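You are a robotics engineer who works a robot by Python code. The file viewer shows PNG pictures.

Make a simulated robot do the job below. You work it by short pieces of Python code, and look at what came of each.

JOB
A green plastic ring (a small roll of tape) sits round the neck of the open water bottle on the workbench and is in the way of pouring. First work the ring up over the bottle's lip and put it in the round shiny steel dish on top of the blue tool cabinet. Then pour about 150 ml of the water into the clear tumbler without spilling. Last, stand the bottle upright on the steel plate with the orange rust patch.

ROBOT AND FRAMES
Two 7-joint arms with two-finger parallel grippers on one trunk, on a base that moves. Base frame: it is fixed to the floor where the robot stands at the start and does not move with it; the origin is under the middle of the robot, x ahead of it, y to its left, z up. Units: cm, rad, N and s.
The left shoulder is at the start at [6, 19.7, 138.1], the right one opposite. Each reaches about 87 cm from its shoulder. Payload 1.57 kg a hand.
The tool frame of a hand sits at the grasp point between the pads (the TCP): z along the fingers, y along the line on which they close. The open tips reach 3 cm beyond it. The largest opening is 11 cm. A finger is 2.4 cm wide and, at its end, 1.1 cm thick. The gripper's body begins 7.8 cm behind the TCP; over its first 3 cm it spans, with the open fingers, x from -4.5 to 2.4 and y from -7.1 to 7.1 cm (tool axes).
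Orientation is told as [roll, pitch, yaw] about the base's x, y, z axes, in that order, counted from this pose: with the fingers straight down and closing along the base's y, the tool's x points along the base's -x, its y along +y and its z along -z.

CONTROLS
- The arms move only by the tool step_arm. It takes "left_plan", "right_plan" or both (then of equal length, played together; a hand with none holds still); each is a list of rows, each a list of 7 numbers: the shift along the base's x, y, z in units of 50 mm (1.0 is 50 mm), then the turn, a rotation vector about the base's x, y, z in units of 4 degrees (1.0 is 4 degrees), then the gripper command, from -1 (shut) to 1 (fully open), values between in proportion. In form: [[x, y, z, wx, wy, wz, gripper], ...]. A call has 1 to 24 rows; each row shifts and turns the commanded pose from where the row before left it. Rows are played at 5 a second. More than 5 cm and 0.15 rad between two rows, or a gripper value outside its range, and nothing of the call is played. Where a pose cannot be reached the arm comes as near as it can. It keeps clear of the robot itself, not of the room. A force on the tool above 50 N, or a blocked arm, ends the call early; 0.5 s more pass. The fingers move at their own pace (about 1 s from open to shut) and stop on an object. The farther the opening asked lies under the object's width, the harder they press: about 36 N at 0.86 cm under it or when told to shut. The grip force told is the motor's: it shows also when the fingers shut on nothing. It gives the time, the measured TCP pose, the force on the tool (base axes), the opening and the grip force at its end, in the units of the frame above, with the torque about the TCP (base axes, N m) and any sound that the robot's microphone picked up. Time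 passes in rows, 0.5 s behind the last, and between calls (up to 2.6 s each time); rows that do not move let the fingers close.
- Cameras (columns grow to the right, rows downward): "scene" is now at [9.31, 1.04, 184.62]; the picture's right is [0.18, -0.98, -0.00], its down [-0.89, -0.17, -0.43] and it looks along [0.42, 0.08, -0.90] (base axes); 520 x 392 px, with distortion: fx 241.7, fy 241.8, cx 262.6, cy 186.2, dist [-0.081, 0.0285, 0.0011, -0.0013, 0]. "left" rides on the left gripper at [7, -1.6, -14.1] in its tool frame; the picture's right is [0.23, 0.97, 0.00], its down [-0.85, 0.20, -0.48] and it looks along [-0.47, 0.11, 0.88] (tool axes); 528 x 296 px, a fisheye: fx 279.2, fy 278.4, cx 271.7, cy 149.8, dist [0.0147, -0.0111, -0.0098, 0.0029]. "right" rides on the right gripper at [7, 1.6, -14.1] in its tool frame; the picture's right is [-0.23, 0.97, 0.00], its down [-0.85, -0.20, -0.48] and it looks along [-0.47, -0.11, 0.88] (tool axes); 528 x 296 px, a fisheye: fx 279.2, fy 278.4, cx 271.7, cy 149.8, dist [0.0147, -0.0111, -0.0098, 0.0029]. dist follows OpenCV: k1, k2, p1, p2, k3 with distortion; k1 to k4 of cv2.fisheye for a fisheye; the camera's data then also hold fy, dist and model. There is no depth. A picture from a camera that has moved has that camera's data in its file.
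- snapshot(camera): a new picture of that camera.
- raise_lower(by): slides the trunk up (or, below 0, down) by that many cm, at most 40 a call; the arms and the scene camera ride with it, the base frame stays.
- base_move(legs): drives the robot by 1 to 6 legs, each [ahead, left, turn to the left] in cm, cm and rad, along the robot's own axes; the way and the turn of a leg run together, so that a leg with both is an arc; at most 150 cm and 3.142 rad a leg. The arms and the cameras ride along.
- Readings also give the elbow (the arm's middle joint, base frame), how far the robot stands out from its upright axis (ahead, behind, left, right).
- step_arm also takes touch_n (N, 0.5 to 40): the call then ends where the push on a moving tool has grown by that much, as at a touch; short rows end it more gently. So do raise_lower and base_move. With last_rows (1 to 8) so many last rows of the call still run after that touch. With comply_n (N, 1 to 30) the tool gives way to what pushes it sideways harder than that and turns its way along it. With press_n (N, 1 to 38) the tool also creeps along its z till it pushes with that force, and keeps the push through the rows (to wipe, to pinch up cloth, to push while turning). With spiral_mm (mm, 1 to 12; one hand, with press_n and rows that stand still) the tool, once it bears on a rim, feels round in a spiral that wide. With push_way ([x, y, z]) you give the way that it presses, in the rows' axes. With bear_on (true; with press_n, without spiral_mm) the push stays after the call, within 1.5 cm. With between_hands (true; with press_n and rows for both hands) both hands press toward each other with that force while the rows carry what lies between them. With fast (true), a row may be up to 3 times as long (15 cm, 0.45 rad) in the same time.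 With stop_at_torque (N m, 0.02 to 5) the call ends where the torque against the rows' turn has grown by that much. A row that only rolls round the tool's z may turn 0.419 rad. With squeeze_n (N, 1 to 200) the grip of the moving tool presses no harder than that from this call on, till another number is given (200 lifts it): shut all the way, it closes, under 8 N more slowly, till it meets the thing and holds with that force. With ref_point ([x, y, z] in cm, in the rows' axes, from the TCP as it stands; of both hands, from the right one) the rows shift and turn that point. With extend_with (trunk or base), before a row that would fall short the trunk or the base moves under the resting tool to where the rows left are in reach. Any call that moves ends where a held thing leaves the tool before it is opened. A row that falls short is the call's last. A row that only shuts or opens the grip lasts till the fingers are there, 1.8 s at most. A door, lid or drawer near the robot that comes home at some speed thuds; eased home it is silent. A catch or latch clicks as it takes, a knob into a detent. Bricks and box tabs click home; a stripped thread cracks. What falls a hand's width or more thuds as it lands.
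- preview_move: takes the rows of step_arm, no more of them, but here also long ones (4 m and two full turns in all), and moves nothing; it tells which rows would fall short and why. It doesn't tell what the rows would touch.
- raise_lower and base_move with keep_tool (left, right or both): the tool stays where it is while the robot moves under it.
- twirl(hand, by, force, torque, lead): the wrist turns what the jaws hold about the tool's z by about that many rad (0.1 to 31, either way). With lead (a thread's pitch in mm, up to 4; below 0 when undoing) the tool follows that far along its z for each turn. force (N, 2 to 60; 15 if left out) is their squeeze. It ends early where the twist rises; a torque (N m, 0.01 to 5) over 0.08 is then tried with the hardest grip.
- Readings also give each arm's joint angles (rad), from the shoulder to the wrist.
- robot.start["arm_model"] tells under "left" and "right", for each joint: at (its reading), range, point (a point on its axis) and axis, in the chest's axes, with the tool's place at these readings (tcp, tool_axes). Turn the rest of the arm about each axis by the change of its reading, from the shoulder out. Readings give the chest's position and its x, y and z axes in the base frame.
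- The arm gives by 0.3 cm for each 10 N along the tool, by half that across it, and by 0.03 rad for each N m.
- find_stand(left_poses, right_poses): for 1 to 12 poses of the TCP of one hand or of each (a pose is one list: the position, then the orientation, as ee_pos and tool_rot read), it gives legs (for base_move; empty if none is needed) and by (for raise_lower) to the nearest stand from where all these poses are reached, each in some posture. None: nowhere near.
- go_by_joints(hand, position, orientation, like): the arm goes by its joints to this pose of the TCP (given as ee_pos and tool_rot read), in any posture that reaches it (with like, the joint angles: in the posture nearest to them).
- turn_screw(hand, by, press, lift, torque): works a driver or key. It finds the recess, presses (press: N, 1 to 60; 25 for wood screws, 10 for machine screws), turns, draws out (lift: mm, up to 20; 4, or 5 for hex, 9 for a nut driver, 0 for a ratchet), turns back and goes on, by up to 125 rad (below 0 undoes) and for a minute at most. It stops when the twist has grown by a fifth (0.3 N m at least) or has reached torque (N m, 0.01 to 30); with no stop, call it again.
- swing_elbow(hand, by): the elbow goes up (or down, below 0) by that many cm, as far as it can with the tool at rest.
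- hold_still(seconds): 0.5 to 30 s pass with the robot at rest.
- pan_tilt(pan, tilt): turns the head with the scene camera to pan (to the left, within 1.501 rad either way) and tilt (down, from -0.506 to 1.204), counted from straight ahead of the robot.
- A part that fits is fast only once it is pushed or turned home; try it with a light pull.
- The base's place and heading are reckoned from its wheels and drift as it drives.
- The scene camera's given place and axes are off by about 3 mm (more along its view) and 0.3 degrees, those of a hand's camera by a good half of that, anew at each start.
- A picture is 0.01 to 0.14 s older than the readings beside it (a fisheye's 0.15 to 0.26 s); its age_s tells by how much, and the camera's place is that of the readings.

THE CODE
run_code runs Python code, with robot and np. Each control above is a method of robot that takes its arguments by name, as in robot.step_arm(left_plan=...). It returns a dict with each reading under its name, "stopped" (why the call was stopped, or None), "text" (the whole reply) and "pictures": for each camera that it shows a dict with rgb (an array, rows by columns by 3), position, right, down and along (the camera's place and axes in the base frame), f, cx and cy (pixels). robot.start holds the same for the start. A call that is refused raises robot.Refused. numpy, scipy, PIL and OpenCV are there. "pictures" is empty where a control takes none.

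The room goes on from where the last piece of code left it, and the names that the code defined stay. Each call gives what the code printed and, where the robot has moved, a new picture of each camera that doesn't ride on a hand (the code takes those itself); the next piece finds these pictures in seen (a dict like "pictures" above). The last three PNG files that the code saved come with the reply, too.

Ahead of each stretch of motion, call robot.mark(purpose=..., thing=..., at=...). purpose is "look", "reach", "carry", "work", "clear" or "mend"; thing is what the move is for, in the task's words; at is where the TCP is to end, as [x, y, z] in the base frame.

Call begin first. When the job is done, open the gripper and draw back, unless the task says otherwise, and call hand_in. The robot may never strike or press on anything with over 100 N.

Request:
begin()

```text
The code runs in /workdir/runs/start0.
t: 0.0
left_ee_pos: [36.77, 10.16, 127.28]
left_tool_rot: [0.001, 0.002, 0.001]
left_contact_force: [0.1, -0.2, -0.4]
left_moment: [0.01, 0.03, -0.01]
left_gripper_width: 11.02
left_finger_force: 0.0
left_joint angles: [-0.291, 0.077, 0.012, 2.187, -0.002, 0.876, 0.304]
left_elbow: [11.76, 17.99, 168.79]
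right_ee_pos: [41.49, -24.54, 130.75]
right_tool_rot: [0.0, 0.002, -0.001]
right_contact_force: [0.2, 0.3, -0.4]
right_moment: [0.0, -0.01, 0.03]
right_gripper_width: 11.01
right_finger_force: 0.1
right_joint angles: [0.375, 0.127, 0.258, 1.998, -0.038, 1.019, -0.098]
right_elbow: [13.11, -21.46, 168.44]
trunk travel left (down, up): [-87.6, 11.4]
robot x, y, heading: [-0.04, -0.14, -0.002]
stands out: [46.0, 29.0, 28.0, 31.6]
chest position: [0.28, -0.09, 138.01]
chest axes: [[1.0, 0.0, -0.0016], [0.0, 1.0, 0.0004], [0.0016, -0.0004, 1.0]]
head pan, tilt: [0.185, 1.127]
at 0 s; pictures: scene
```

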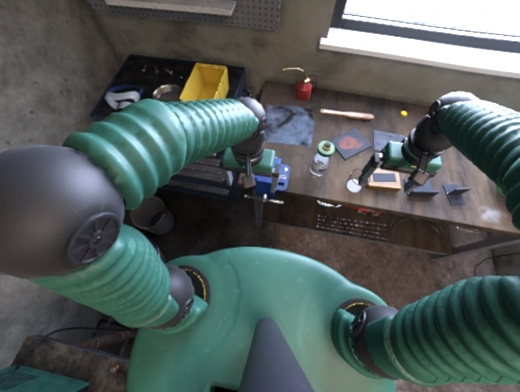

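```python
from PIL import Image
import cv2, json
print(robot.start.keys())
print(robot.start['arm_model'])
def save(p,name,scale=2,crop=None):
    im=Image.fromarray(np.asarray(p['rgb']).astype(np.uint8))
    if crop: im=im.crop(crop)
    im=im.resize((int(im.width*scale),int(im.height*scale)),Image.BICUBIC)
    im.save(name)
s0=robot.start['pictures']['scene']
print({k:v for k,v in s0.items() if k!='rgb'})
save(s0,'a.png',5,(240,50,520,240))
r=robot.snapshot(camera='left'); L0=r['pictures']['left']
r=robot.snapshot(camera='right'); R0=r['pictures']['right']
save(L0,'b.png',2.5);save(R0,'c.png',2.5)
print({k:v for k,v in R0.items() if k!='rgb'})
```

```text
dict_keys(['stopped', 'text', 't', 'left_ee_pos', 'left_tool_rot', 'left_contact_force', 'left_moment', 'left_gripper_width', 'left_finger_force', 'left_joint angles', 'left_elbow', 'right_ee_pos', 'right_tool_rot', 'right_contact_force', 'right_moment', 'right_gripper_width', 'right_finger_force', 'right_joint angles', 'right_elbow', 'trunk travel left (down, up)', 'robot x, y, heading', 'stands out', 'chest position', 'chest axes', 'head pan, tilt', 'pictures', 'arm_model'])
{'left': {'at': [-0.29095, 0.07767, 0.01257, 2.18655, -0.00157, 0.87685, 0.30456], 'range': [[-2.25147, 2.25147], [-0.31416, 2.70526], [-2.56563, 2.56563], [0.03491, 2.56563], [-2.86234, 2.86234], [-2.00713, 2.00713], [-3.00197, 3.00197]], 'point': [[5.8, 19.78, -9.9], [5.78, 19.78, 0.1], [6.46, 19.58, 9.39], [11.42, 18.05, 30.8], [20.85, 15.09, 27.22], [36.31, 10.23, 13.8], [36.33, 10.23, 6.8]], 'axis': [[-0.0016, 0.0004, 1.0], [0.2869, 0.958, 0.0], [-0.0727, 0.0218, -0.9971], [0.2989, 0.9543, -0.0009], [-0.7347, 0.2307, 0.6379], [0.2998, 0.954, 0.0003], [-0.0022, 0.0004, 1.0]], 'slides': [False, False, False, False, False, False, False], 'tcp':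 [36.36, 10.22, -10.5], 'tool_axes': [[-1.0, 0.0, -0.0022], [0.0, 1.0, -0.0004], [0.0022, -0.0004, -1.0]]}, 'right': {'at': [0.37525, 0.12776, 0.25883, 1.9984, -0.0384, 1.01962, -0.09844], 'range': [[-2.25147, 2.25147], [-0.31416, 2.70526], [-2.56563, 2.56563], [0.03491, 2.56563], [-2.86234, 2.86234], [-2.00713, 2.00713], [-3.00197, 3.00197]], 'point': [[5.8, -19.66, -9.89], [5.78, -19.66, 0.11], [6.87, -20.09, 9.36], [12.92, -21.5, 30.5], [23.15, -22.64, 28.35], [41.01, -24.41, 17.37], [41.02, -24.41, 10.37]], 'axis': [[0.0016, -0.0004, -1.0], [0.3665, 0.9304, 0.0002], [0.117, -0.0463, 0.9921], [0.1181, 0.9925, 0.0324], [0.8488, -0.0839, -0.522], [0.0982, 0.9952, -0.0004], [0.002, -0.0006, -1.0]], 'slides': [False, False, False, False, False, False, False], 'tcp': [41.05, -24.42, -6.93], 'tool_axes': [[-1.0, -0.0001, -0.002], [-0.0001, 1.0, -0.0006], [0.002, -0.0006, -1.0]]}}
{'position': array([  9.31,   1.04, 184.62]), 'right': array([ 1.837e-01, -9.830e-01, -7.000e-04]), 'down': array([-0.8886, -0.1657, -0.4276]), 'along': array([ 0.4202,  0.0792, -0.904 ]), 'f': 241.7, 'cx': 262.6, 'cy': 186.2, 'fy': 241.8, 'dist': array([-0.081 ,  0.0285,  0.0011, -0.0013,  0.    ]), 'model': 'radial', 'age_s': 0.067}
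{'position': array([ 34.55, -23.  , 144.89]), 'right': array([0.2265, 0.974 , 0.0011]), 'down': array([ 0.8556, -0.1996,  0.4776]), 'along': array([ 0.4655, -0.1072, -0.8786]), 'f': 279.2, 'cx': 271.7, 'cy': 149.8, 'fy': 278.4, 'dist': array([ 0.0147, -0.0111, -0.0098,  0.0029]), 'model': 'fisheye', 'age_s': 0.2}
at 0 s; pictures: a.png, b.png, c.png
```

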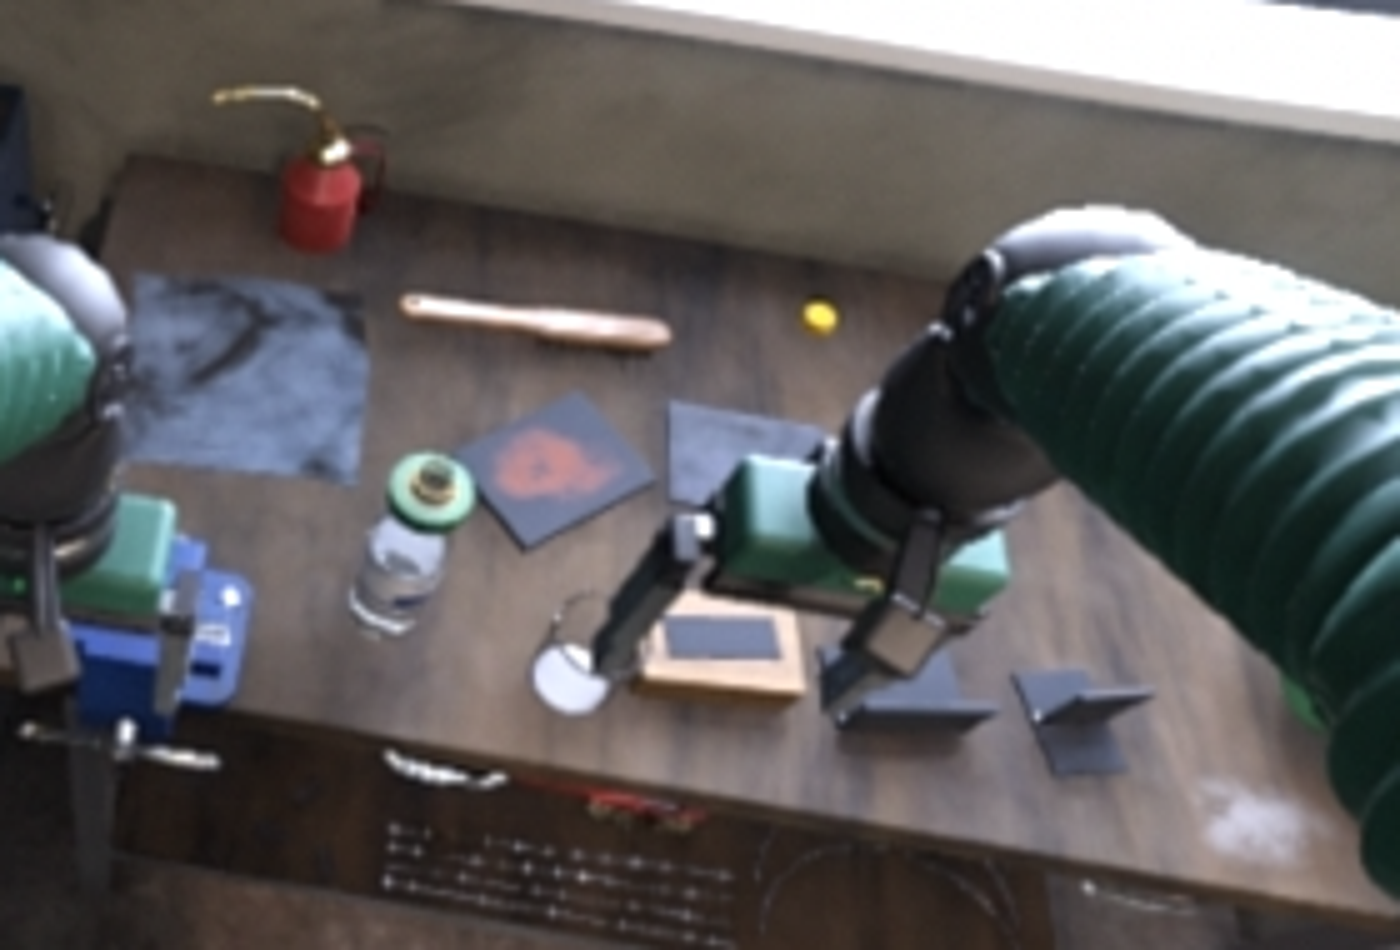

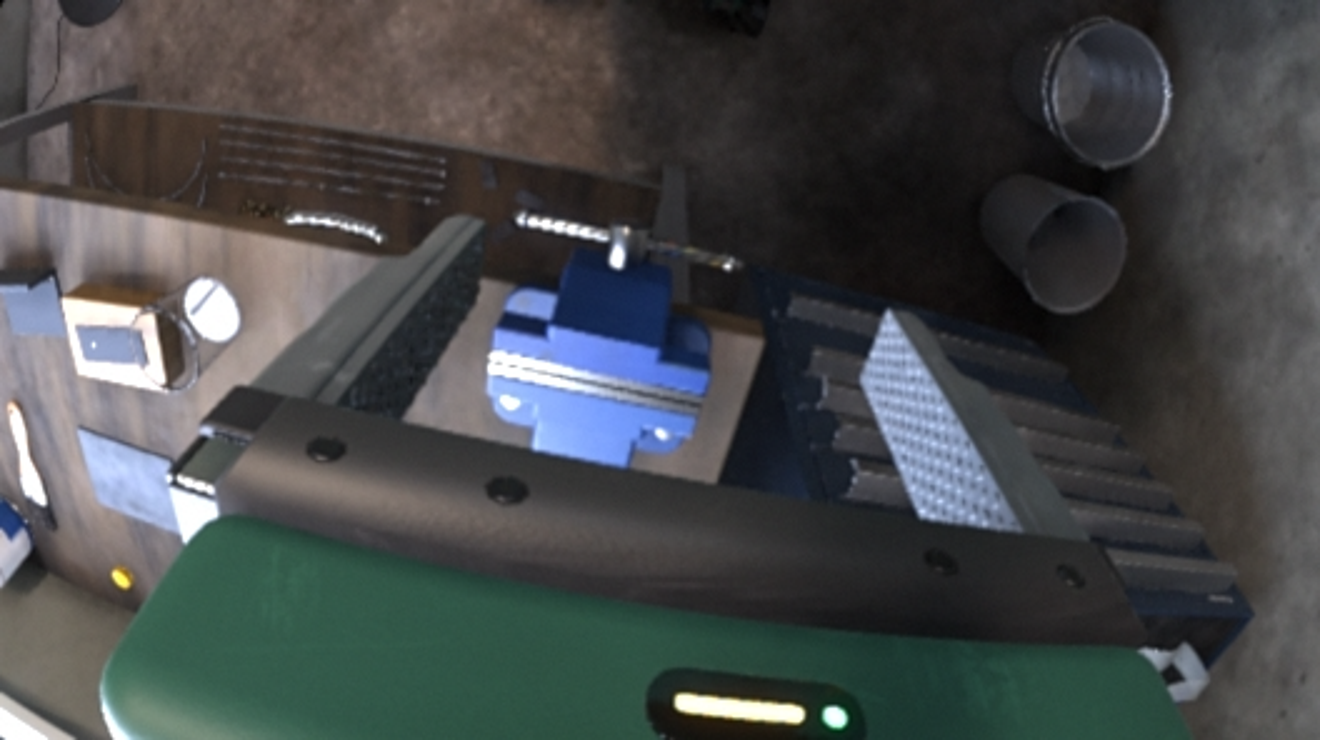

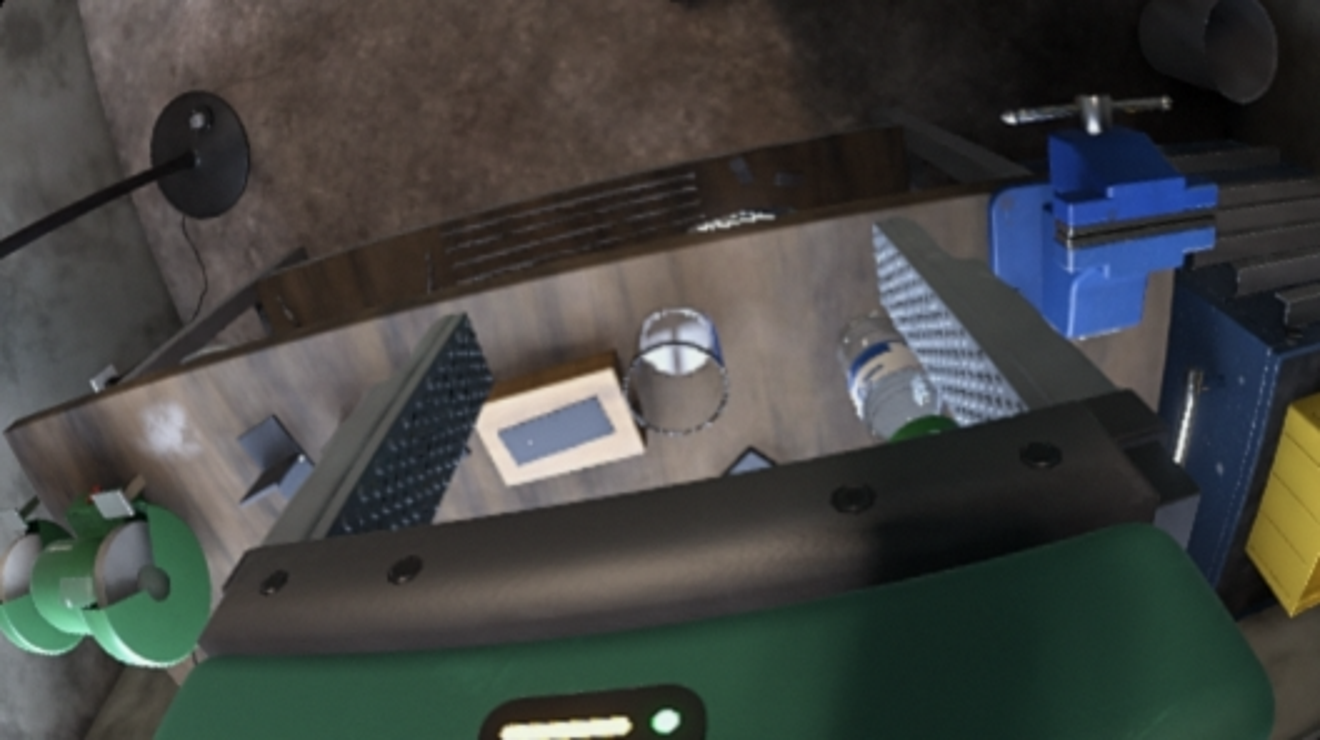

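```python
from scipy.spatial.transform import Rotation as Rot
from scipy.optimize import least_squares
from PIL import ImageDraw
def Kof(p): return np.array([[p['f'],0,p['cx']],[0,p.get('fy',p['f']),p['cy']],[0,0,1.]])
def Rof(p): return np.array([p['right'],p['down'],p['along']],float)
def ray(p,u,v):
    pts=np.array([[[u,v]]],float)
    if p['model']=='fisheye': n=cv2.fisheye.undistortPoints(pts,Kof(p),np.array(p['dist'],float))
    else: n=cv2.undistortPoints(pts,Kof(p),np.array(p['dist'],float))
    d=Rof(p).T@np.array([n[0,0,0],n[0,0,1],1]); return np.array(p['position'],float),d/np.linalg.norm(d)
def proj(p,X):
    X=np.atleast_2d(np.array(X,float)); c=(X-p['position'])@Rof(p).T
    if p['model']=='fisheye':
        r=np.hypot(c[:,0],c[:,1]); th=np.arctan2(r,c[:,2]); k=p['dist']
        td=th*(1+k[0]*th**2+k[1]*th**4+k[2]*th**6+k[3]*th**8)
        s=td/np.maximum(r,1e-9)
        return np.stack([p['cx']+p['f']*s*c[:,0],p['cy']+p['fy']*s*c[:,1]],1)
    o,_=cv2.projectPoints(c.reshape(-1,1,3),np.zeros(3),np.zeros(3),Kof(p),np.array(p['dist'],float))
    return o.reshape(-1,2)
def atz(p,u,v,z):
    o,d=ray(p,u,v); return o+d*(z-o[2])/d[2]
def tri(obs):
    A=np.zeros((3,3));b=np.zeros(3)
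    for p,u,v in obs:
        o,d=ray(p,u,v);M=np.eye(3)-np.outer(d,d);A+=M;b+=M@o
    X=np.linalg.solve(A,b)
    return X.round(2),[np.round(proj(p,X)[0]-[u,v],1).tolist() for p,u,v in obs]
def zoom(p,name,crop,scale=8,over=None,grid=10,gamma=1.0):
    a=np.asarray(p['rgb']).astype(float)
    a=(255*(a/255)**gamma).astype(np.uint8)
    im=Image.fromarray(a).crop(crop); im=im.resize((im.width*scale,im.height*scale),Image.BICUBIC)
    d=ImageDraw.Draw(im)
    f=lambda u,v:((u-crop[0]+.5)*scale,(v-crop[1]+.5)*scale)
    if grid:
        for u in range((crop[0]//grid+1)*grid,crop[2],grid):
            x,_=f(u,0); d.line([(x,0),(x,8)],fill='yellow'); d.text((x+2,8),str(u),fill='yellow')
        for v in range((crop[1]//grid+1)*grid,crop[3],grid):
            _,y=f(0,v); d.line([(0,y),(8,y)],fill='yellow'); d.text((10,y-4),str(v),fill='yellow')
    if over:
        for X,col in over:
            for u,v in proj(p,X):
                x,y=f(u,v); d.ellipse([x-1,y-1,x+1,y+1],fill=col)
    if name: im.save(name)
    return im
def circ(x,y,z,r,n=48):
    t=np.linspace(0,2*np.pi,n,endpoint=False); return np.stack([x+r*np.cos(t),y+r*np.sin(t),z+0*t],1)
S=lambda x,y:(s0,240+x/5-.5,50+y/5-.5)
Lf=lambda x,y:(L0,x/2.5-.5,y/2.5-.5)
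Rf=lambda x,y:(R0,x/2.5-.5,y/2.5-.5)
print('tumbler base',tri([S(571,679),Lf(213,310),Rf(677,342)]))
print('plate corner',tri([S(527,548),Rf(751,448)]))
print('yellow',tri([S(820,316),Lf(122,577)]))
print('block corner',tri([S(803,695),Rf(470,404),Lf(62,298)]))
print('plate2 corner',tri([S(670,402),Lf(180,531)]))
zoom(s0,'a.png',(295,120,385,205),12)
zoom(s0,'b.png',(85,45,255,135),7,gamma=0.6)
zoom(R0,'c.png',(240,100,400,200),8)
```

```text
tumbler base (array([ 60.48, -29.45,  90.11]), [[-1.0, 0.9], [-0.8, 0.9], [-0.7, 1.2]])
plate corner (array([ 71.91, -24.88,  92.13]), [[-0.3, 1.0], [0.3, 2.0]])
yellow (array([109.92, -56.81,  88.51]), [[0.3, 1.0], [0.5, 1.4]])
block corner (array([ 61.05, -48.58,  93.06]), [[-1.0, 1.1], [-0.5, 2.1], [-0.3, 0.2]])
plate2 corner (array([ 92.82, -39.46,  90.3 ]), [[0.5, 1.5], [0.7, 2.4]])
at 0 s; pictures: a.png, b.png, c.png
```

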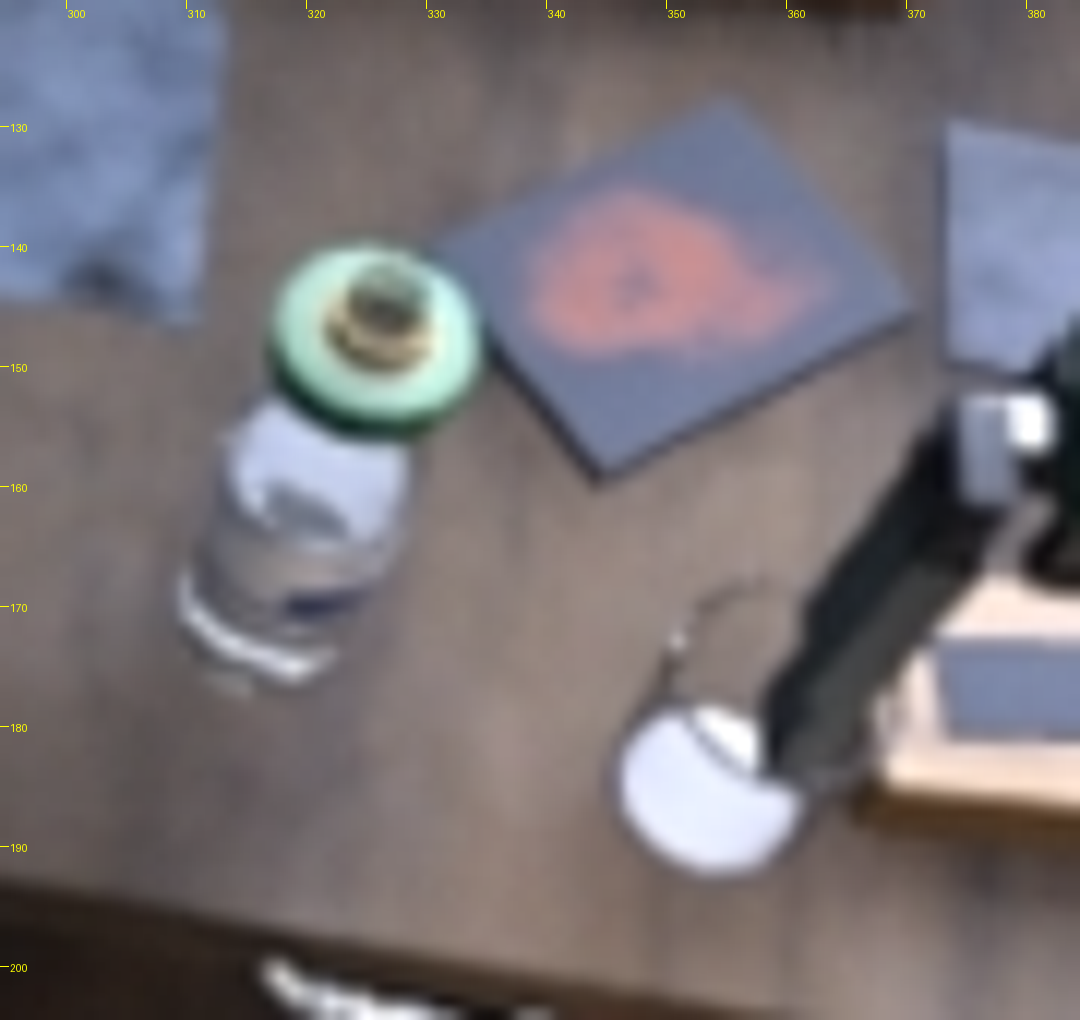

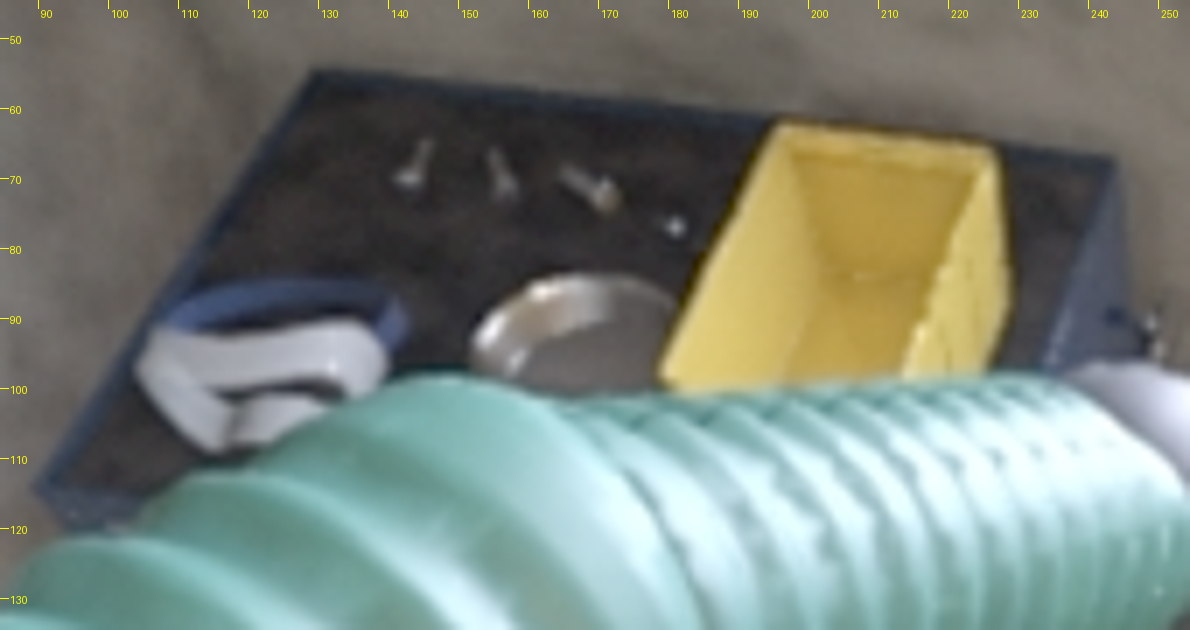

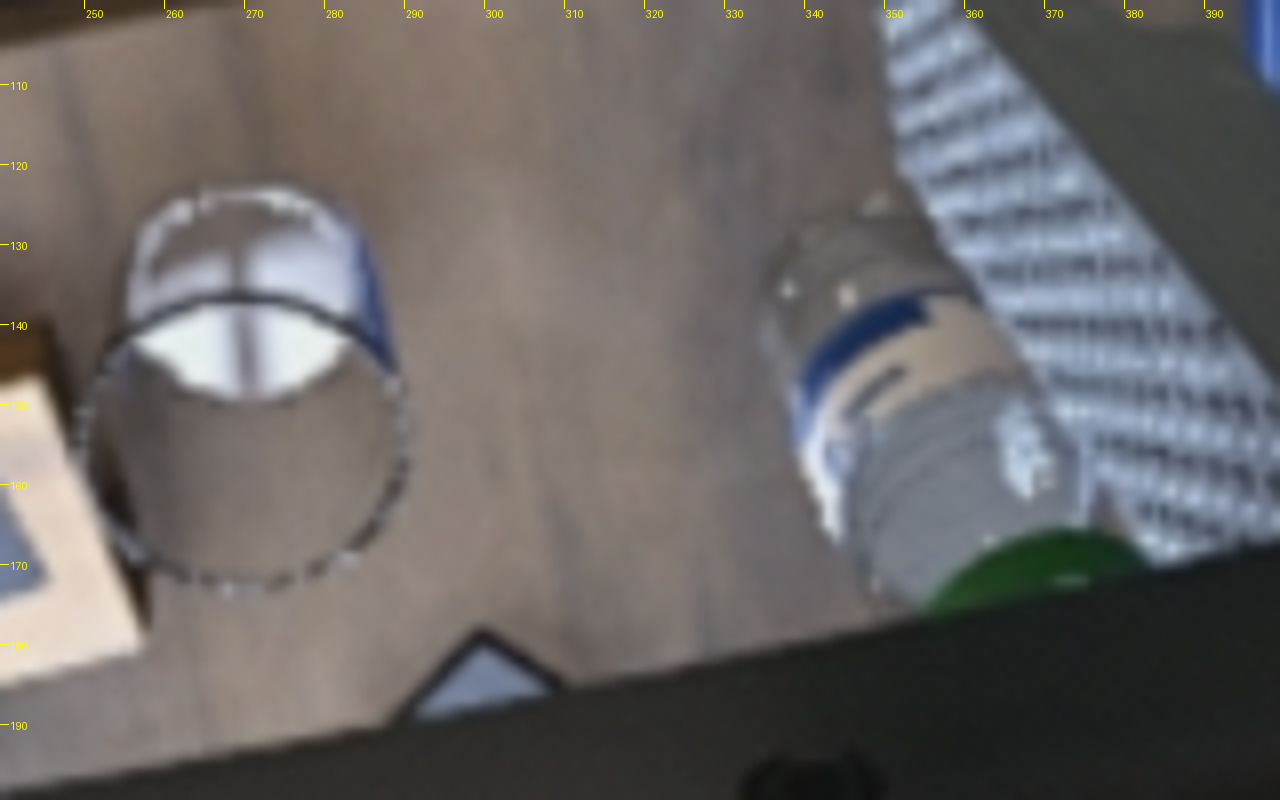

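```python
def fitcirc(obs,x0,fix=None):
    # obs: list of (p,[(u,v)...]); horizontal circle x,y,z,r
    fix=fix or {}
    free=[i for i in range(4) if i not in fix]
    def full(q):
        x=np.array(x0,float); x[free]=q
        for k,v in fix.items(): x[k]=v
        return x
    def res(q):
        x=full(q);o=[]
        for p,pts in obs:
            P=proj(p,circ(*x,n=720))
            for uv in pts:
                dd=np.linalg.norm(P-uv,axis=1);i=dd.argmin();t=P[(i+1)%720]-P[i-1];t/=np.linalg.norm(t)
                w=np.array(uv)-P[i]
                o.append(t[0]*w[1]-t[1]*w[0])
        return o
    s=least_squares(res,np.array(x0,float)[free],diff_step=1e-4)
    return full(s.x).round(2),np.round(s.fun,1)
def Z(crop,sc,pts): return [(crop[0]+x/sc-.5,crop[1]+y/sc-.5) for x,y in pts]
cs=(295,120);cr=(240,100)
rimR=Z(cr,8,[(240,296),(150,320),(100,370),(82,440),(100,510),(160,570),(235,588),(320,572),(385,520),(408,440),(390,370),(320,313)])
rimS=Z(cs,12,[(760,582),(710,600),(678,640),(685,715),(720,750),(760,775)])
print('rim',fitcirc([(R0,rimR),(s0,rimS)],[60,-29,100,3.7]))
ringS=Z(cs,12,[(275,320),(310,265),(365,243),(440,265),(480,340),(460,390),(390,420),(310,390)])
for z in [108,110,112,114]: print('ring',fitcirc([(s0,ringS)],[60,-10,110,3],{2:z})[0])
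for z in [90]:
  print('bottle base',atz(s0,316.5,169.5,z),atz(R0,348,139,z))
  for uv in [(344.3,160),(370.5,145.3),(355,127),(329.5,140)]: print('plate',atz(s0,*uv,z+.5))
  for xy in [(200,705),(1390,925),(130,158),(940,280)]: print('bench',atz(*S(*xy),z))
  for xy in [(8,432),(1010,183),(600,250)]: print('benchR',atz(*Rf(*xy),z))
  for xy in [(763,340),(0,190)]: print('benchL',atz(*Lf(*xy),z))
print('cab FL',tri([(s0,89.5,114.5),Lf(1252,617)]))
for z in [95,100,105]: print(z,atz(s0,168,95,z+2),atz(*Rf(1272,350),z),atz(s0,243.5,67.5,z),atz(s0,129,55,z))
zoom(L0,'a.png',(20,95,120,175),10)
zoom(R0,'b.png',(380,20,528,260),4,gamma=.6)
```

```text
rim (array([ 58.89, -28.89, 101.07,   3.78]), array([ 0.5,  0.6,  0.2, -0.4, -0.3,  0.1, -0.1, -0.3, -0.4, -0.6,  0.1,
        0.2,  1.3,  1.1,  0.7, -0.2, -1.1, -1.3]))
ring [ 65.73 -13.11 108.    -3.32]
ring [ 64.26 -12.74 110.    -3.23]
ring [ 62.78 -12.37 112.     3.14]
ring [ 61.31 -12.01 114.     3.06]
bottle base [ 65.91562704 -12.99392714  90.        ] [ 64.82637213 -12.38128132  90.        ]
plate [ 73.04085643 -25.17561488  90.5       ]
plate [ 83.81029167 -37.48261015  90.5       ]
plate [ 93.49310232 -29.90773409  90.5       ]
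plate [ 82.99598155 -17.72587358  90.5       ]
bench [52.61576053  1.81576315 90.        ]
bench [ 51.07289509 -99.7598191   90.        ]
bench [117.1633561   19.58784918  90.        ]
bench [117.26199977 -69.64041185  90.        ]
benchR [  50.65247711 -126.06005406   90.        ]
benchR [51.75952779  1.85898522 90.        ]
benchR [ 50.57413925 -33.48635061  90.        ]
benchL [52.40494167 20.80187998 90.        ]
benchL [ 51.44322285 -62.22381734  90.        ]
cab FL (array([72.94, 99.4 , 96.66]), [[-0.0, 0.1], [-0.0, 0.1]])
95 [91.13475703 64.64583055 97.        ] [72.15756112 32.5230918  95.        ] [119.86609504  32.37821735  95.        ] [120.08938209 101.07896795  95.        ]
100 [ 86.46546024  61.01618946 102.        ] [ 68.3885131   26.95854061 100.        ] [113.69804689  30.62982317 100.        ] [113.90887651  95.49768208 100.        ]
105 [ 81.79616344  57.38654836 107.        ] [ 64.61946508  21.39398942 105.        ] [107.52999874  28.88142899 105.        ] [107.72837092  89.9163962  105.        ]
at 0 s; pictures: a.png, b.png
```

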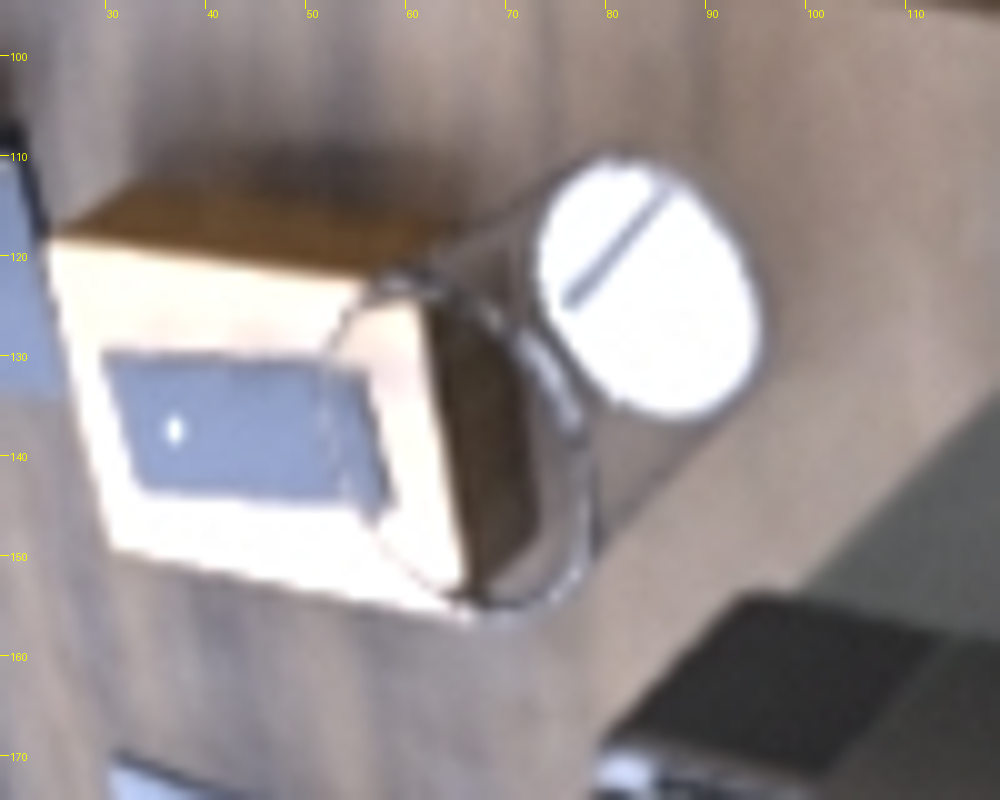

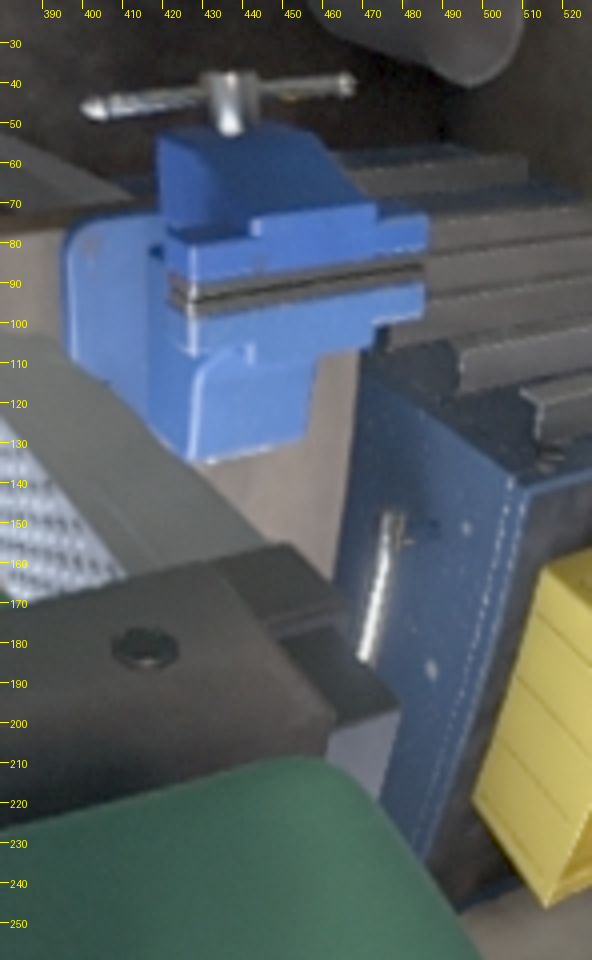

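```python
R_=lambda x,y:(R0,380+x/4-.5,20+y/4-.5)
print('handle end R',tri([R_(92,108),Lf(520,220),S(218,762)]))
print('handle end L',tri([R_(348,84),Lf(735,263),S(25,731)]))
print('jaw R',tri([R_(190,297),Lf(490,364)]),'jaw L',tri([R_(424,270),Lf(700,405)]))
print('wheel',atz(*Lf(750,35),5),atz(*Lf(750,35),15),atz(*Rf(700,3),8))
for z in (0,30): print('buckets',atz(*Lf(1110,95),z),atz(*Lf(1045,95),z),atz(*Lf(1075,255),z),atz(*Lf(1025,255),z),atz(*Lf(985,215),z))
rimL=Z((20,95),10,[(400,283),(340,325),(326,400),(365,520),(440,600),(500,612),(570,585),(592,510),(570,410),(500,325)])
print('rim',fitcirc([(R0,rimR),(s0,rimS),(L0,rimL)],[60,-29,100,3.7]))
print('rimLR',fitcirc([(R0,rimR),(L0,rimL)],[60,-29,100,3.7]))
bL=Z((20,95),10,[(625,160),(555,195),(535,270),(590,385),(680,422),(745,385),(762,320),(720,215)])
bS=Z(cs,12,[(700,705),(640,730),(620,780),(650,845),(720,873),(785,845),(800,810)])
bR=Z(cr,8,[(135,345),(185,385),(245,400),(305,385),(350,345)])
print('bottom',fitcirc([(R0,bR),(s0,bS),(L0,bL)],[60,-29,90,3.2]))
AM=robot.start['arm_model']
def fk(h,q,all=False):
    m=AM[h];R=np.eye(3);t=np.zeros(3);pts=[]
    for i in range(7):
        p=np.array(m['point'][i]);a=np.array(m['axis'][i]);a=a/np.linalg.norm(a)
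        pts.append(R@p+t)
        Ri=Rot.from_rotvec(a*(q[i]-m['at'][i])).as_matrix()
        t=R@(p-Ri@p)+t;R=R@Ri
    P=R@np.array(m['tcp'])+t;T=R@np.array(m['tool_axes']).T
    return (P,T,np.array(pts)) if all else (P,T)
T0=np.diag([-1.,1,-1])
def Tof(rpy): return Rot.from_euler('xyz',rpy).as_matrix()@T0
def rpyof(T): return Rot.from_matrix(T@T0).as_euler('xyz')
def ik(h,P,T,q0,chest,w=0.3,elbow=None):
    rg=np.array(AM[h]['range']);q0=np.clip(q0,rg[:,0]+1e-3,rg[:,1]-1e-3)
    def res(q):
        p,t,pts=fk(h,q,True)
        o=[(p+chest-P)*3,100*Rot.from_matrix(t@T.T).as_rotvec(),w*(q-q0)]
        if elbow is not None:o.append(.1*(pts[3]+chest-elbow))
        return np.concatenate(o)
    s=least_squares(res,q0,bounds=(rg[:,0],rg[:,1]))
    return s.x,np.linalg.norm(s.fun[:6]),fk(h,s.x,True)[2][3]+chest
np.set_printoptions(precision=2,suppress=True,linewidth=150)
d2r=np.pi/180
qL=np.array(robot.start['left_joint angles']);qR=np.array(robot.start['right_joint angles'])
for ch in [(13,22,138),(13,22,126),(16,24,138),(16,24,126)]:
    ch=np.array(ch,float);print(ch)
    for n,h,P,rpy in [('ring','left',(64,-12,110),(0,-45,-45)),('dish','left',(89,63.5,98.5),(0,-45,18)),('bottle','right',(65,-13,99),(0,-70,-5)),('plate','right',(83,-27.5,99),(0,-70,-15))]:
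        print(n,*ik(h,np.array(P),Tof(np.array(rpy)*d2r),qL if h=='left' else qR,ch))
```

```text
handle end R (array([4.535e+01, 6.000e-02, 9.457e+01]), [[0.2, 1.3], [-2.8, 0.6], [-1.4, 0.9]])
handle end L (array([45.15, 15.62, 95.02]), [[0.2, 0.0], [-2.6, 1.1], [-1.0, 0.6]])
jaw R (array([ 52.7 ,   1.06, 101.9 ]), [[0.3, 0.7], [-0.0, -0.9]]) jaw L (array([ 53.04,  15.29, 101.78]), [[-0.4, -0.9], [-0.0, 1.1]])
wheel [28.11596224 21.73410016  5.        ] [28.2414776  20.76499499 15.        ] [ 30.60225636 -18.17978949   8.        ]
buckets [ 13.70844508 103.33636012   0.        ] [20.09569879 86.98104618  0.        ] [ 52.24511433 109.60427541   0.        ] [56.20561418 96.23908295  0.        ] [50.30604699 82.55868402  0.        ]
buckets [17.12499388 83.23823351 30.        ] [22.15863349 70.34900757 30.        ] [47.49480754 88.17782541 30.        ] [50.61598134 77.64504164 30.        ] [45.96667563 66.8638513  30.        ]
rim (array([ 60.4 , -29.3 ,  98.32,   3.96]), array([ 0.7,  0.7,  0.3, -0.3, -0.2,  0.3,  0.2,  0.1,  0.1, -0.1,  0.6,
        0.6,  1.2,  0.4, -0.6, -1.6, -2.2, -2. ,  0.3, -0.2, -0.5, -0.4,
        0.1, -0.6, -0.2, -0.1,  0.4,  0. ]))
rimLR (array([ 60.35, -29.27,  98.3 ,   3.98]), array([ 0.3,  0.4,  0.1, -0.4, -0.1,  0.5,  0.4,  0.2,  0.1, -0.3,  0.2,
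        0.1, -0. , -0.3, -0.5, -0.2,  0.3, -0.5, -0.3, -0.3,  0.1, -0.3]))
bottom (array([ 60.31, -29.39,  90.16,   3.31]), array([-0.3, -0.9, -0.7, -0.5, -0. ,  1.6,  0.3, -1. , -1.5, -1.2,  0.3,
        1.2,  0.4,  0.1,  0.4,  0.4,  0.1,  0.4,  0.7,  0.6]))
[ 13.  22. 138.]
ring [-0.99  1.15 -0.16  1.26 -0.03 -0.04  0.23] 0.0029512033535791815 [ 35.5   17.12 147.54]
dish [ 0.29  1.6  -0.02  0.71 -0.12  0.05  0.15] 0.007831297950774464 [ 48.43  50.69 133.75]
bottle [ 0.83  1.49  0.24  1.94 -0.57 -1.31 -0.38] 0.00458449283999636 [ 40.6  -20.03 137.08]
plate [ 0.65  1.64  0.23  1.03 -0.45 -0.7  -0.02] 0.004567736546691089 [ 43.73 -15.68 132.59]
[ 13.  22. 126.]
ring [-0.96  0.89 -0.1   1.33 -0.17  0.15  0.3 ] 0.0024157728966484426 [ 34.17  20.39 142.91]
dish [ 0.29  1.23 -0.01  1.04 -0.12  0.08  0.14] 0.003696673329844185 [ 47.96  50.59 133.06]
bottle [ 0.82  1.09  0.27  2.26 -0.47 -1.26 -0.32] 0.004923091627077841 [ 39.37 -18.27 137.47]
plate [ 0.7   1.27  0.27  1.4  -0.38 -0.68 -0.07] 0.003355016404010193 [ 42.82 -16.71 132.17]
[ 16.  24. 138.]
ring [-1.11  1.16 -0.24  1.27  0.03 -0.03  0.28] 0.003329172851575545 [ 35.73  17.42 147.47]
dish [ 0.22  1.46 -0.1   1.03 -0.11 -0.13  0.23] 0.0037738745839717416 [ 52.19  51.03 138.03]
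bottle [ 0.97  1.51  0.25  1.98 -0.69 -1.29 -0.43] 0.004610185889357364 [ 40.04 -21.   136.73]
plate [ 0.74  1.61  0.24  1.13 -0.53 -0.75 -0.02] 0.004386369762488709 [ 45.23 -15.85 133.59]
[ 16.  24. 126.]
ring [-1.08  0.89 -0.18  1.34 -0.15  0.15  0.38] 0.002797967582356432 [ 34.73  20.85 142.94]
dish [ 0.24  1.13 -0.07  1.28 -0.13 -0.05  0.2 ] 0.002519401997168607 [ 50.46  50.93 136.28]
bottle [ 0.97  1.1   0.29  2.3  -0.6  -1.25 -0.37] 0.004943033577023673 [ 39.09 -19.22 137.2 ]
plate [ 0.79  1.24  0.29  1.48 -0.46 -0.72 -0.07] 0.0034395885762738146 [ 43.91 -16.68 132.92]
at 0 s; pictures: none, as the robot has not moved
```

```python
robot.mark(purpose='reach',thing='water bottle and its green ring',at=[55.5,-2.5,130.7])
r=robot.base_move(legs=[[14,22,0]]);print(r['text'])
def snap(c):
    r=robot.snapshot(camera=c); return r['pictures'][c]
L1=snap('left');R1=snap('right');s1=snap('scene')
save(L1,'a.png',2.5);save(R1,'b.png',2.5);save(s1,'c.png',2.5)
```

```text
t: 2.5
left_ee_pos: [51.09, 32.85, 127.29]
left_tool_rot: [0.001, 0.002, 0.001]
left_contact_force: [0.4, 0.7, -0.5]
left_moment: [-0.01, -0.02, 0.0]
left_gripper_width: 11.02
left_finger_force: 0.0
left_joint angles: [-0.29, 0.079, 0.012, 2.185, -0.002, 0.878, 0.304]
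left_elbow: [26.1, 40.66, 168.87]
right_ee_pos: [55.89, -1.88, 130.74]
right_tool_rot: [0.0, 0.003, -0.001]
right_contact_force: [-0.5, 0.6, -0.2]
right_moment: [0.0, 0.03, 0.02]
right_gripper_width: 11.01
right_finger_force: 0.1
right_joint angles: [0.375, 0.127, 0.258, 1.997, -0.038, 1.021, -0.098]
right_elbow: [27.29, 0.76, 168.52]
trunk travel left (down, up): [-87.6, 11.4]
robot x, y, heading: [14.34, 22.62, -0.001]
stands out: [46.0, 33.3, 29.5, 31.5]
chest position: [14.7, 22.63, 138.05]
chest axes: [[1.0, -0.0004, -0.0018], [0.0004, 1.0, -0.0007], [0.0018, 0.0007, 1.0]]
head pan, tilt: [0.185, 1.127]
at 3 s; pictures: scene, a.png, b.png, c.png
```

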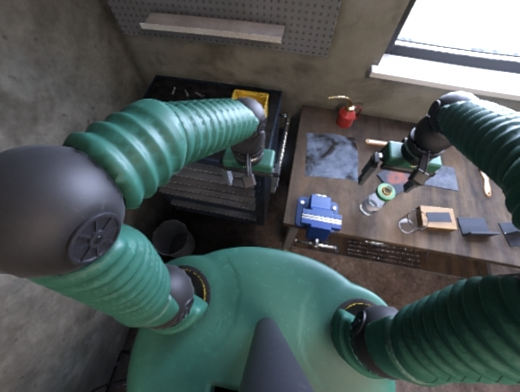

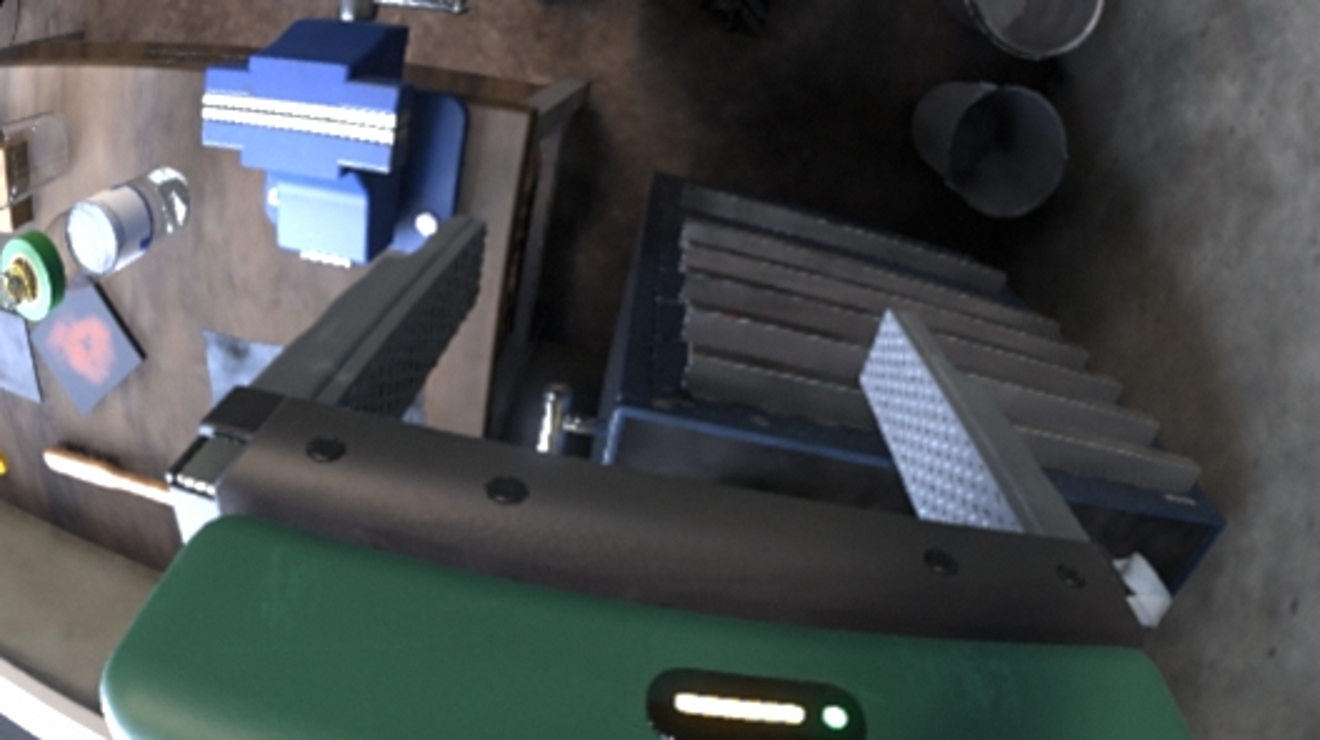

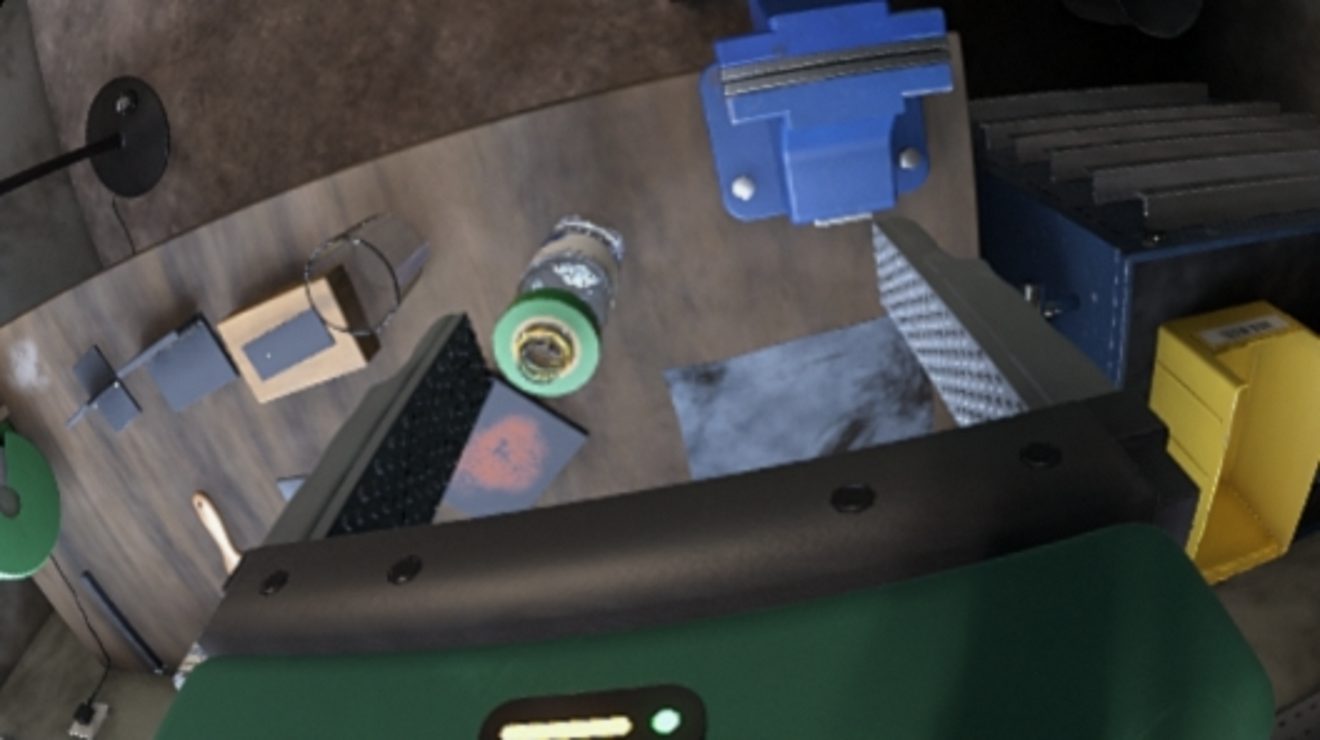

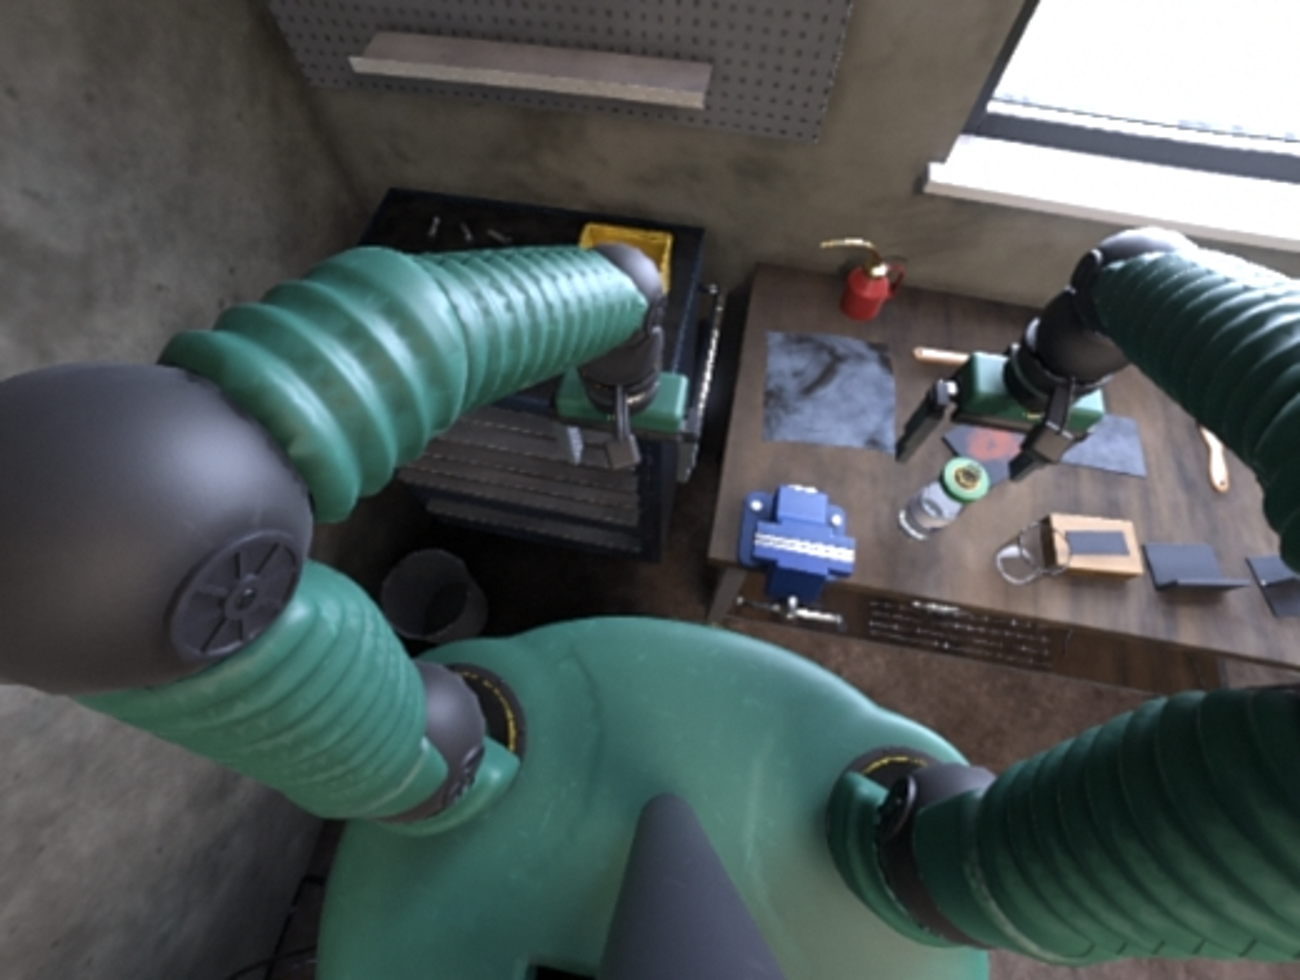

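```python
def snapn(c,n=5):
    ps=[snap(c) for i in range(n)];p=dict(ps[-1]);p['rgb']=np.mean([np.asarray(q['rgb']).astype(float) for q in ps],0);return p
L1=snapn('left');R1=snapn('right');s1=snapn('scene')
zoom(L1,'a.png',(0,40,90,170),8)
zoom(R1,'b.png',(180,75,270,170),11)
zoom(s1,'c.png',(352,172,437,242),14)
print(robot.snapshot(camera='right')['text'])
```

```text
taken
at 3 s; pictures: a.png, b.png, c.png
```

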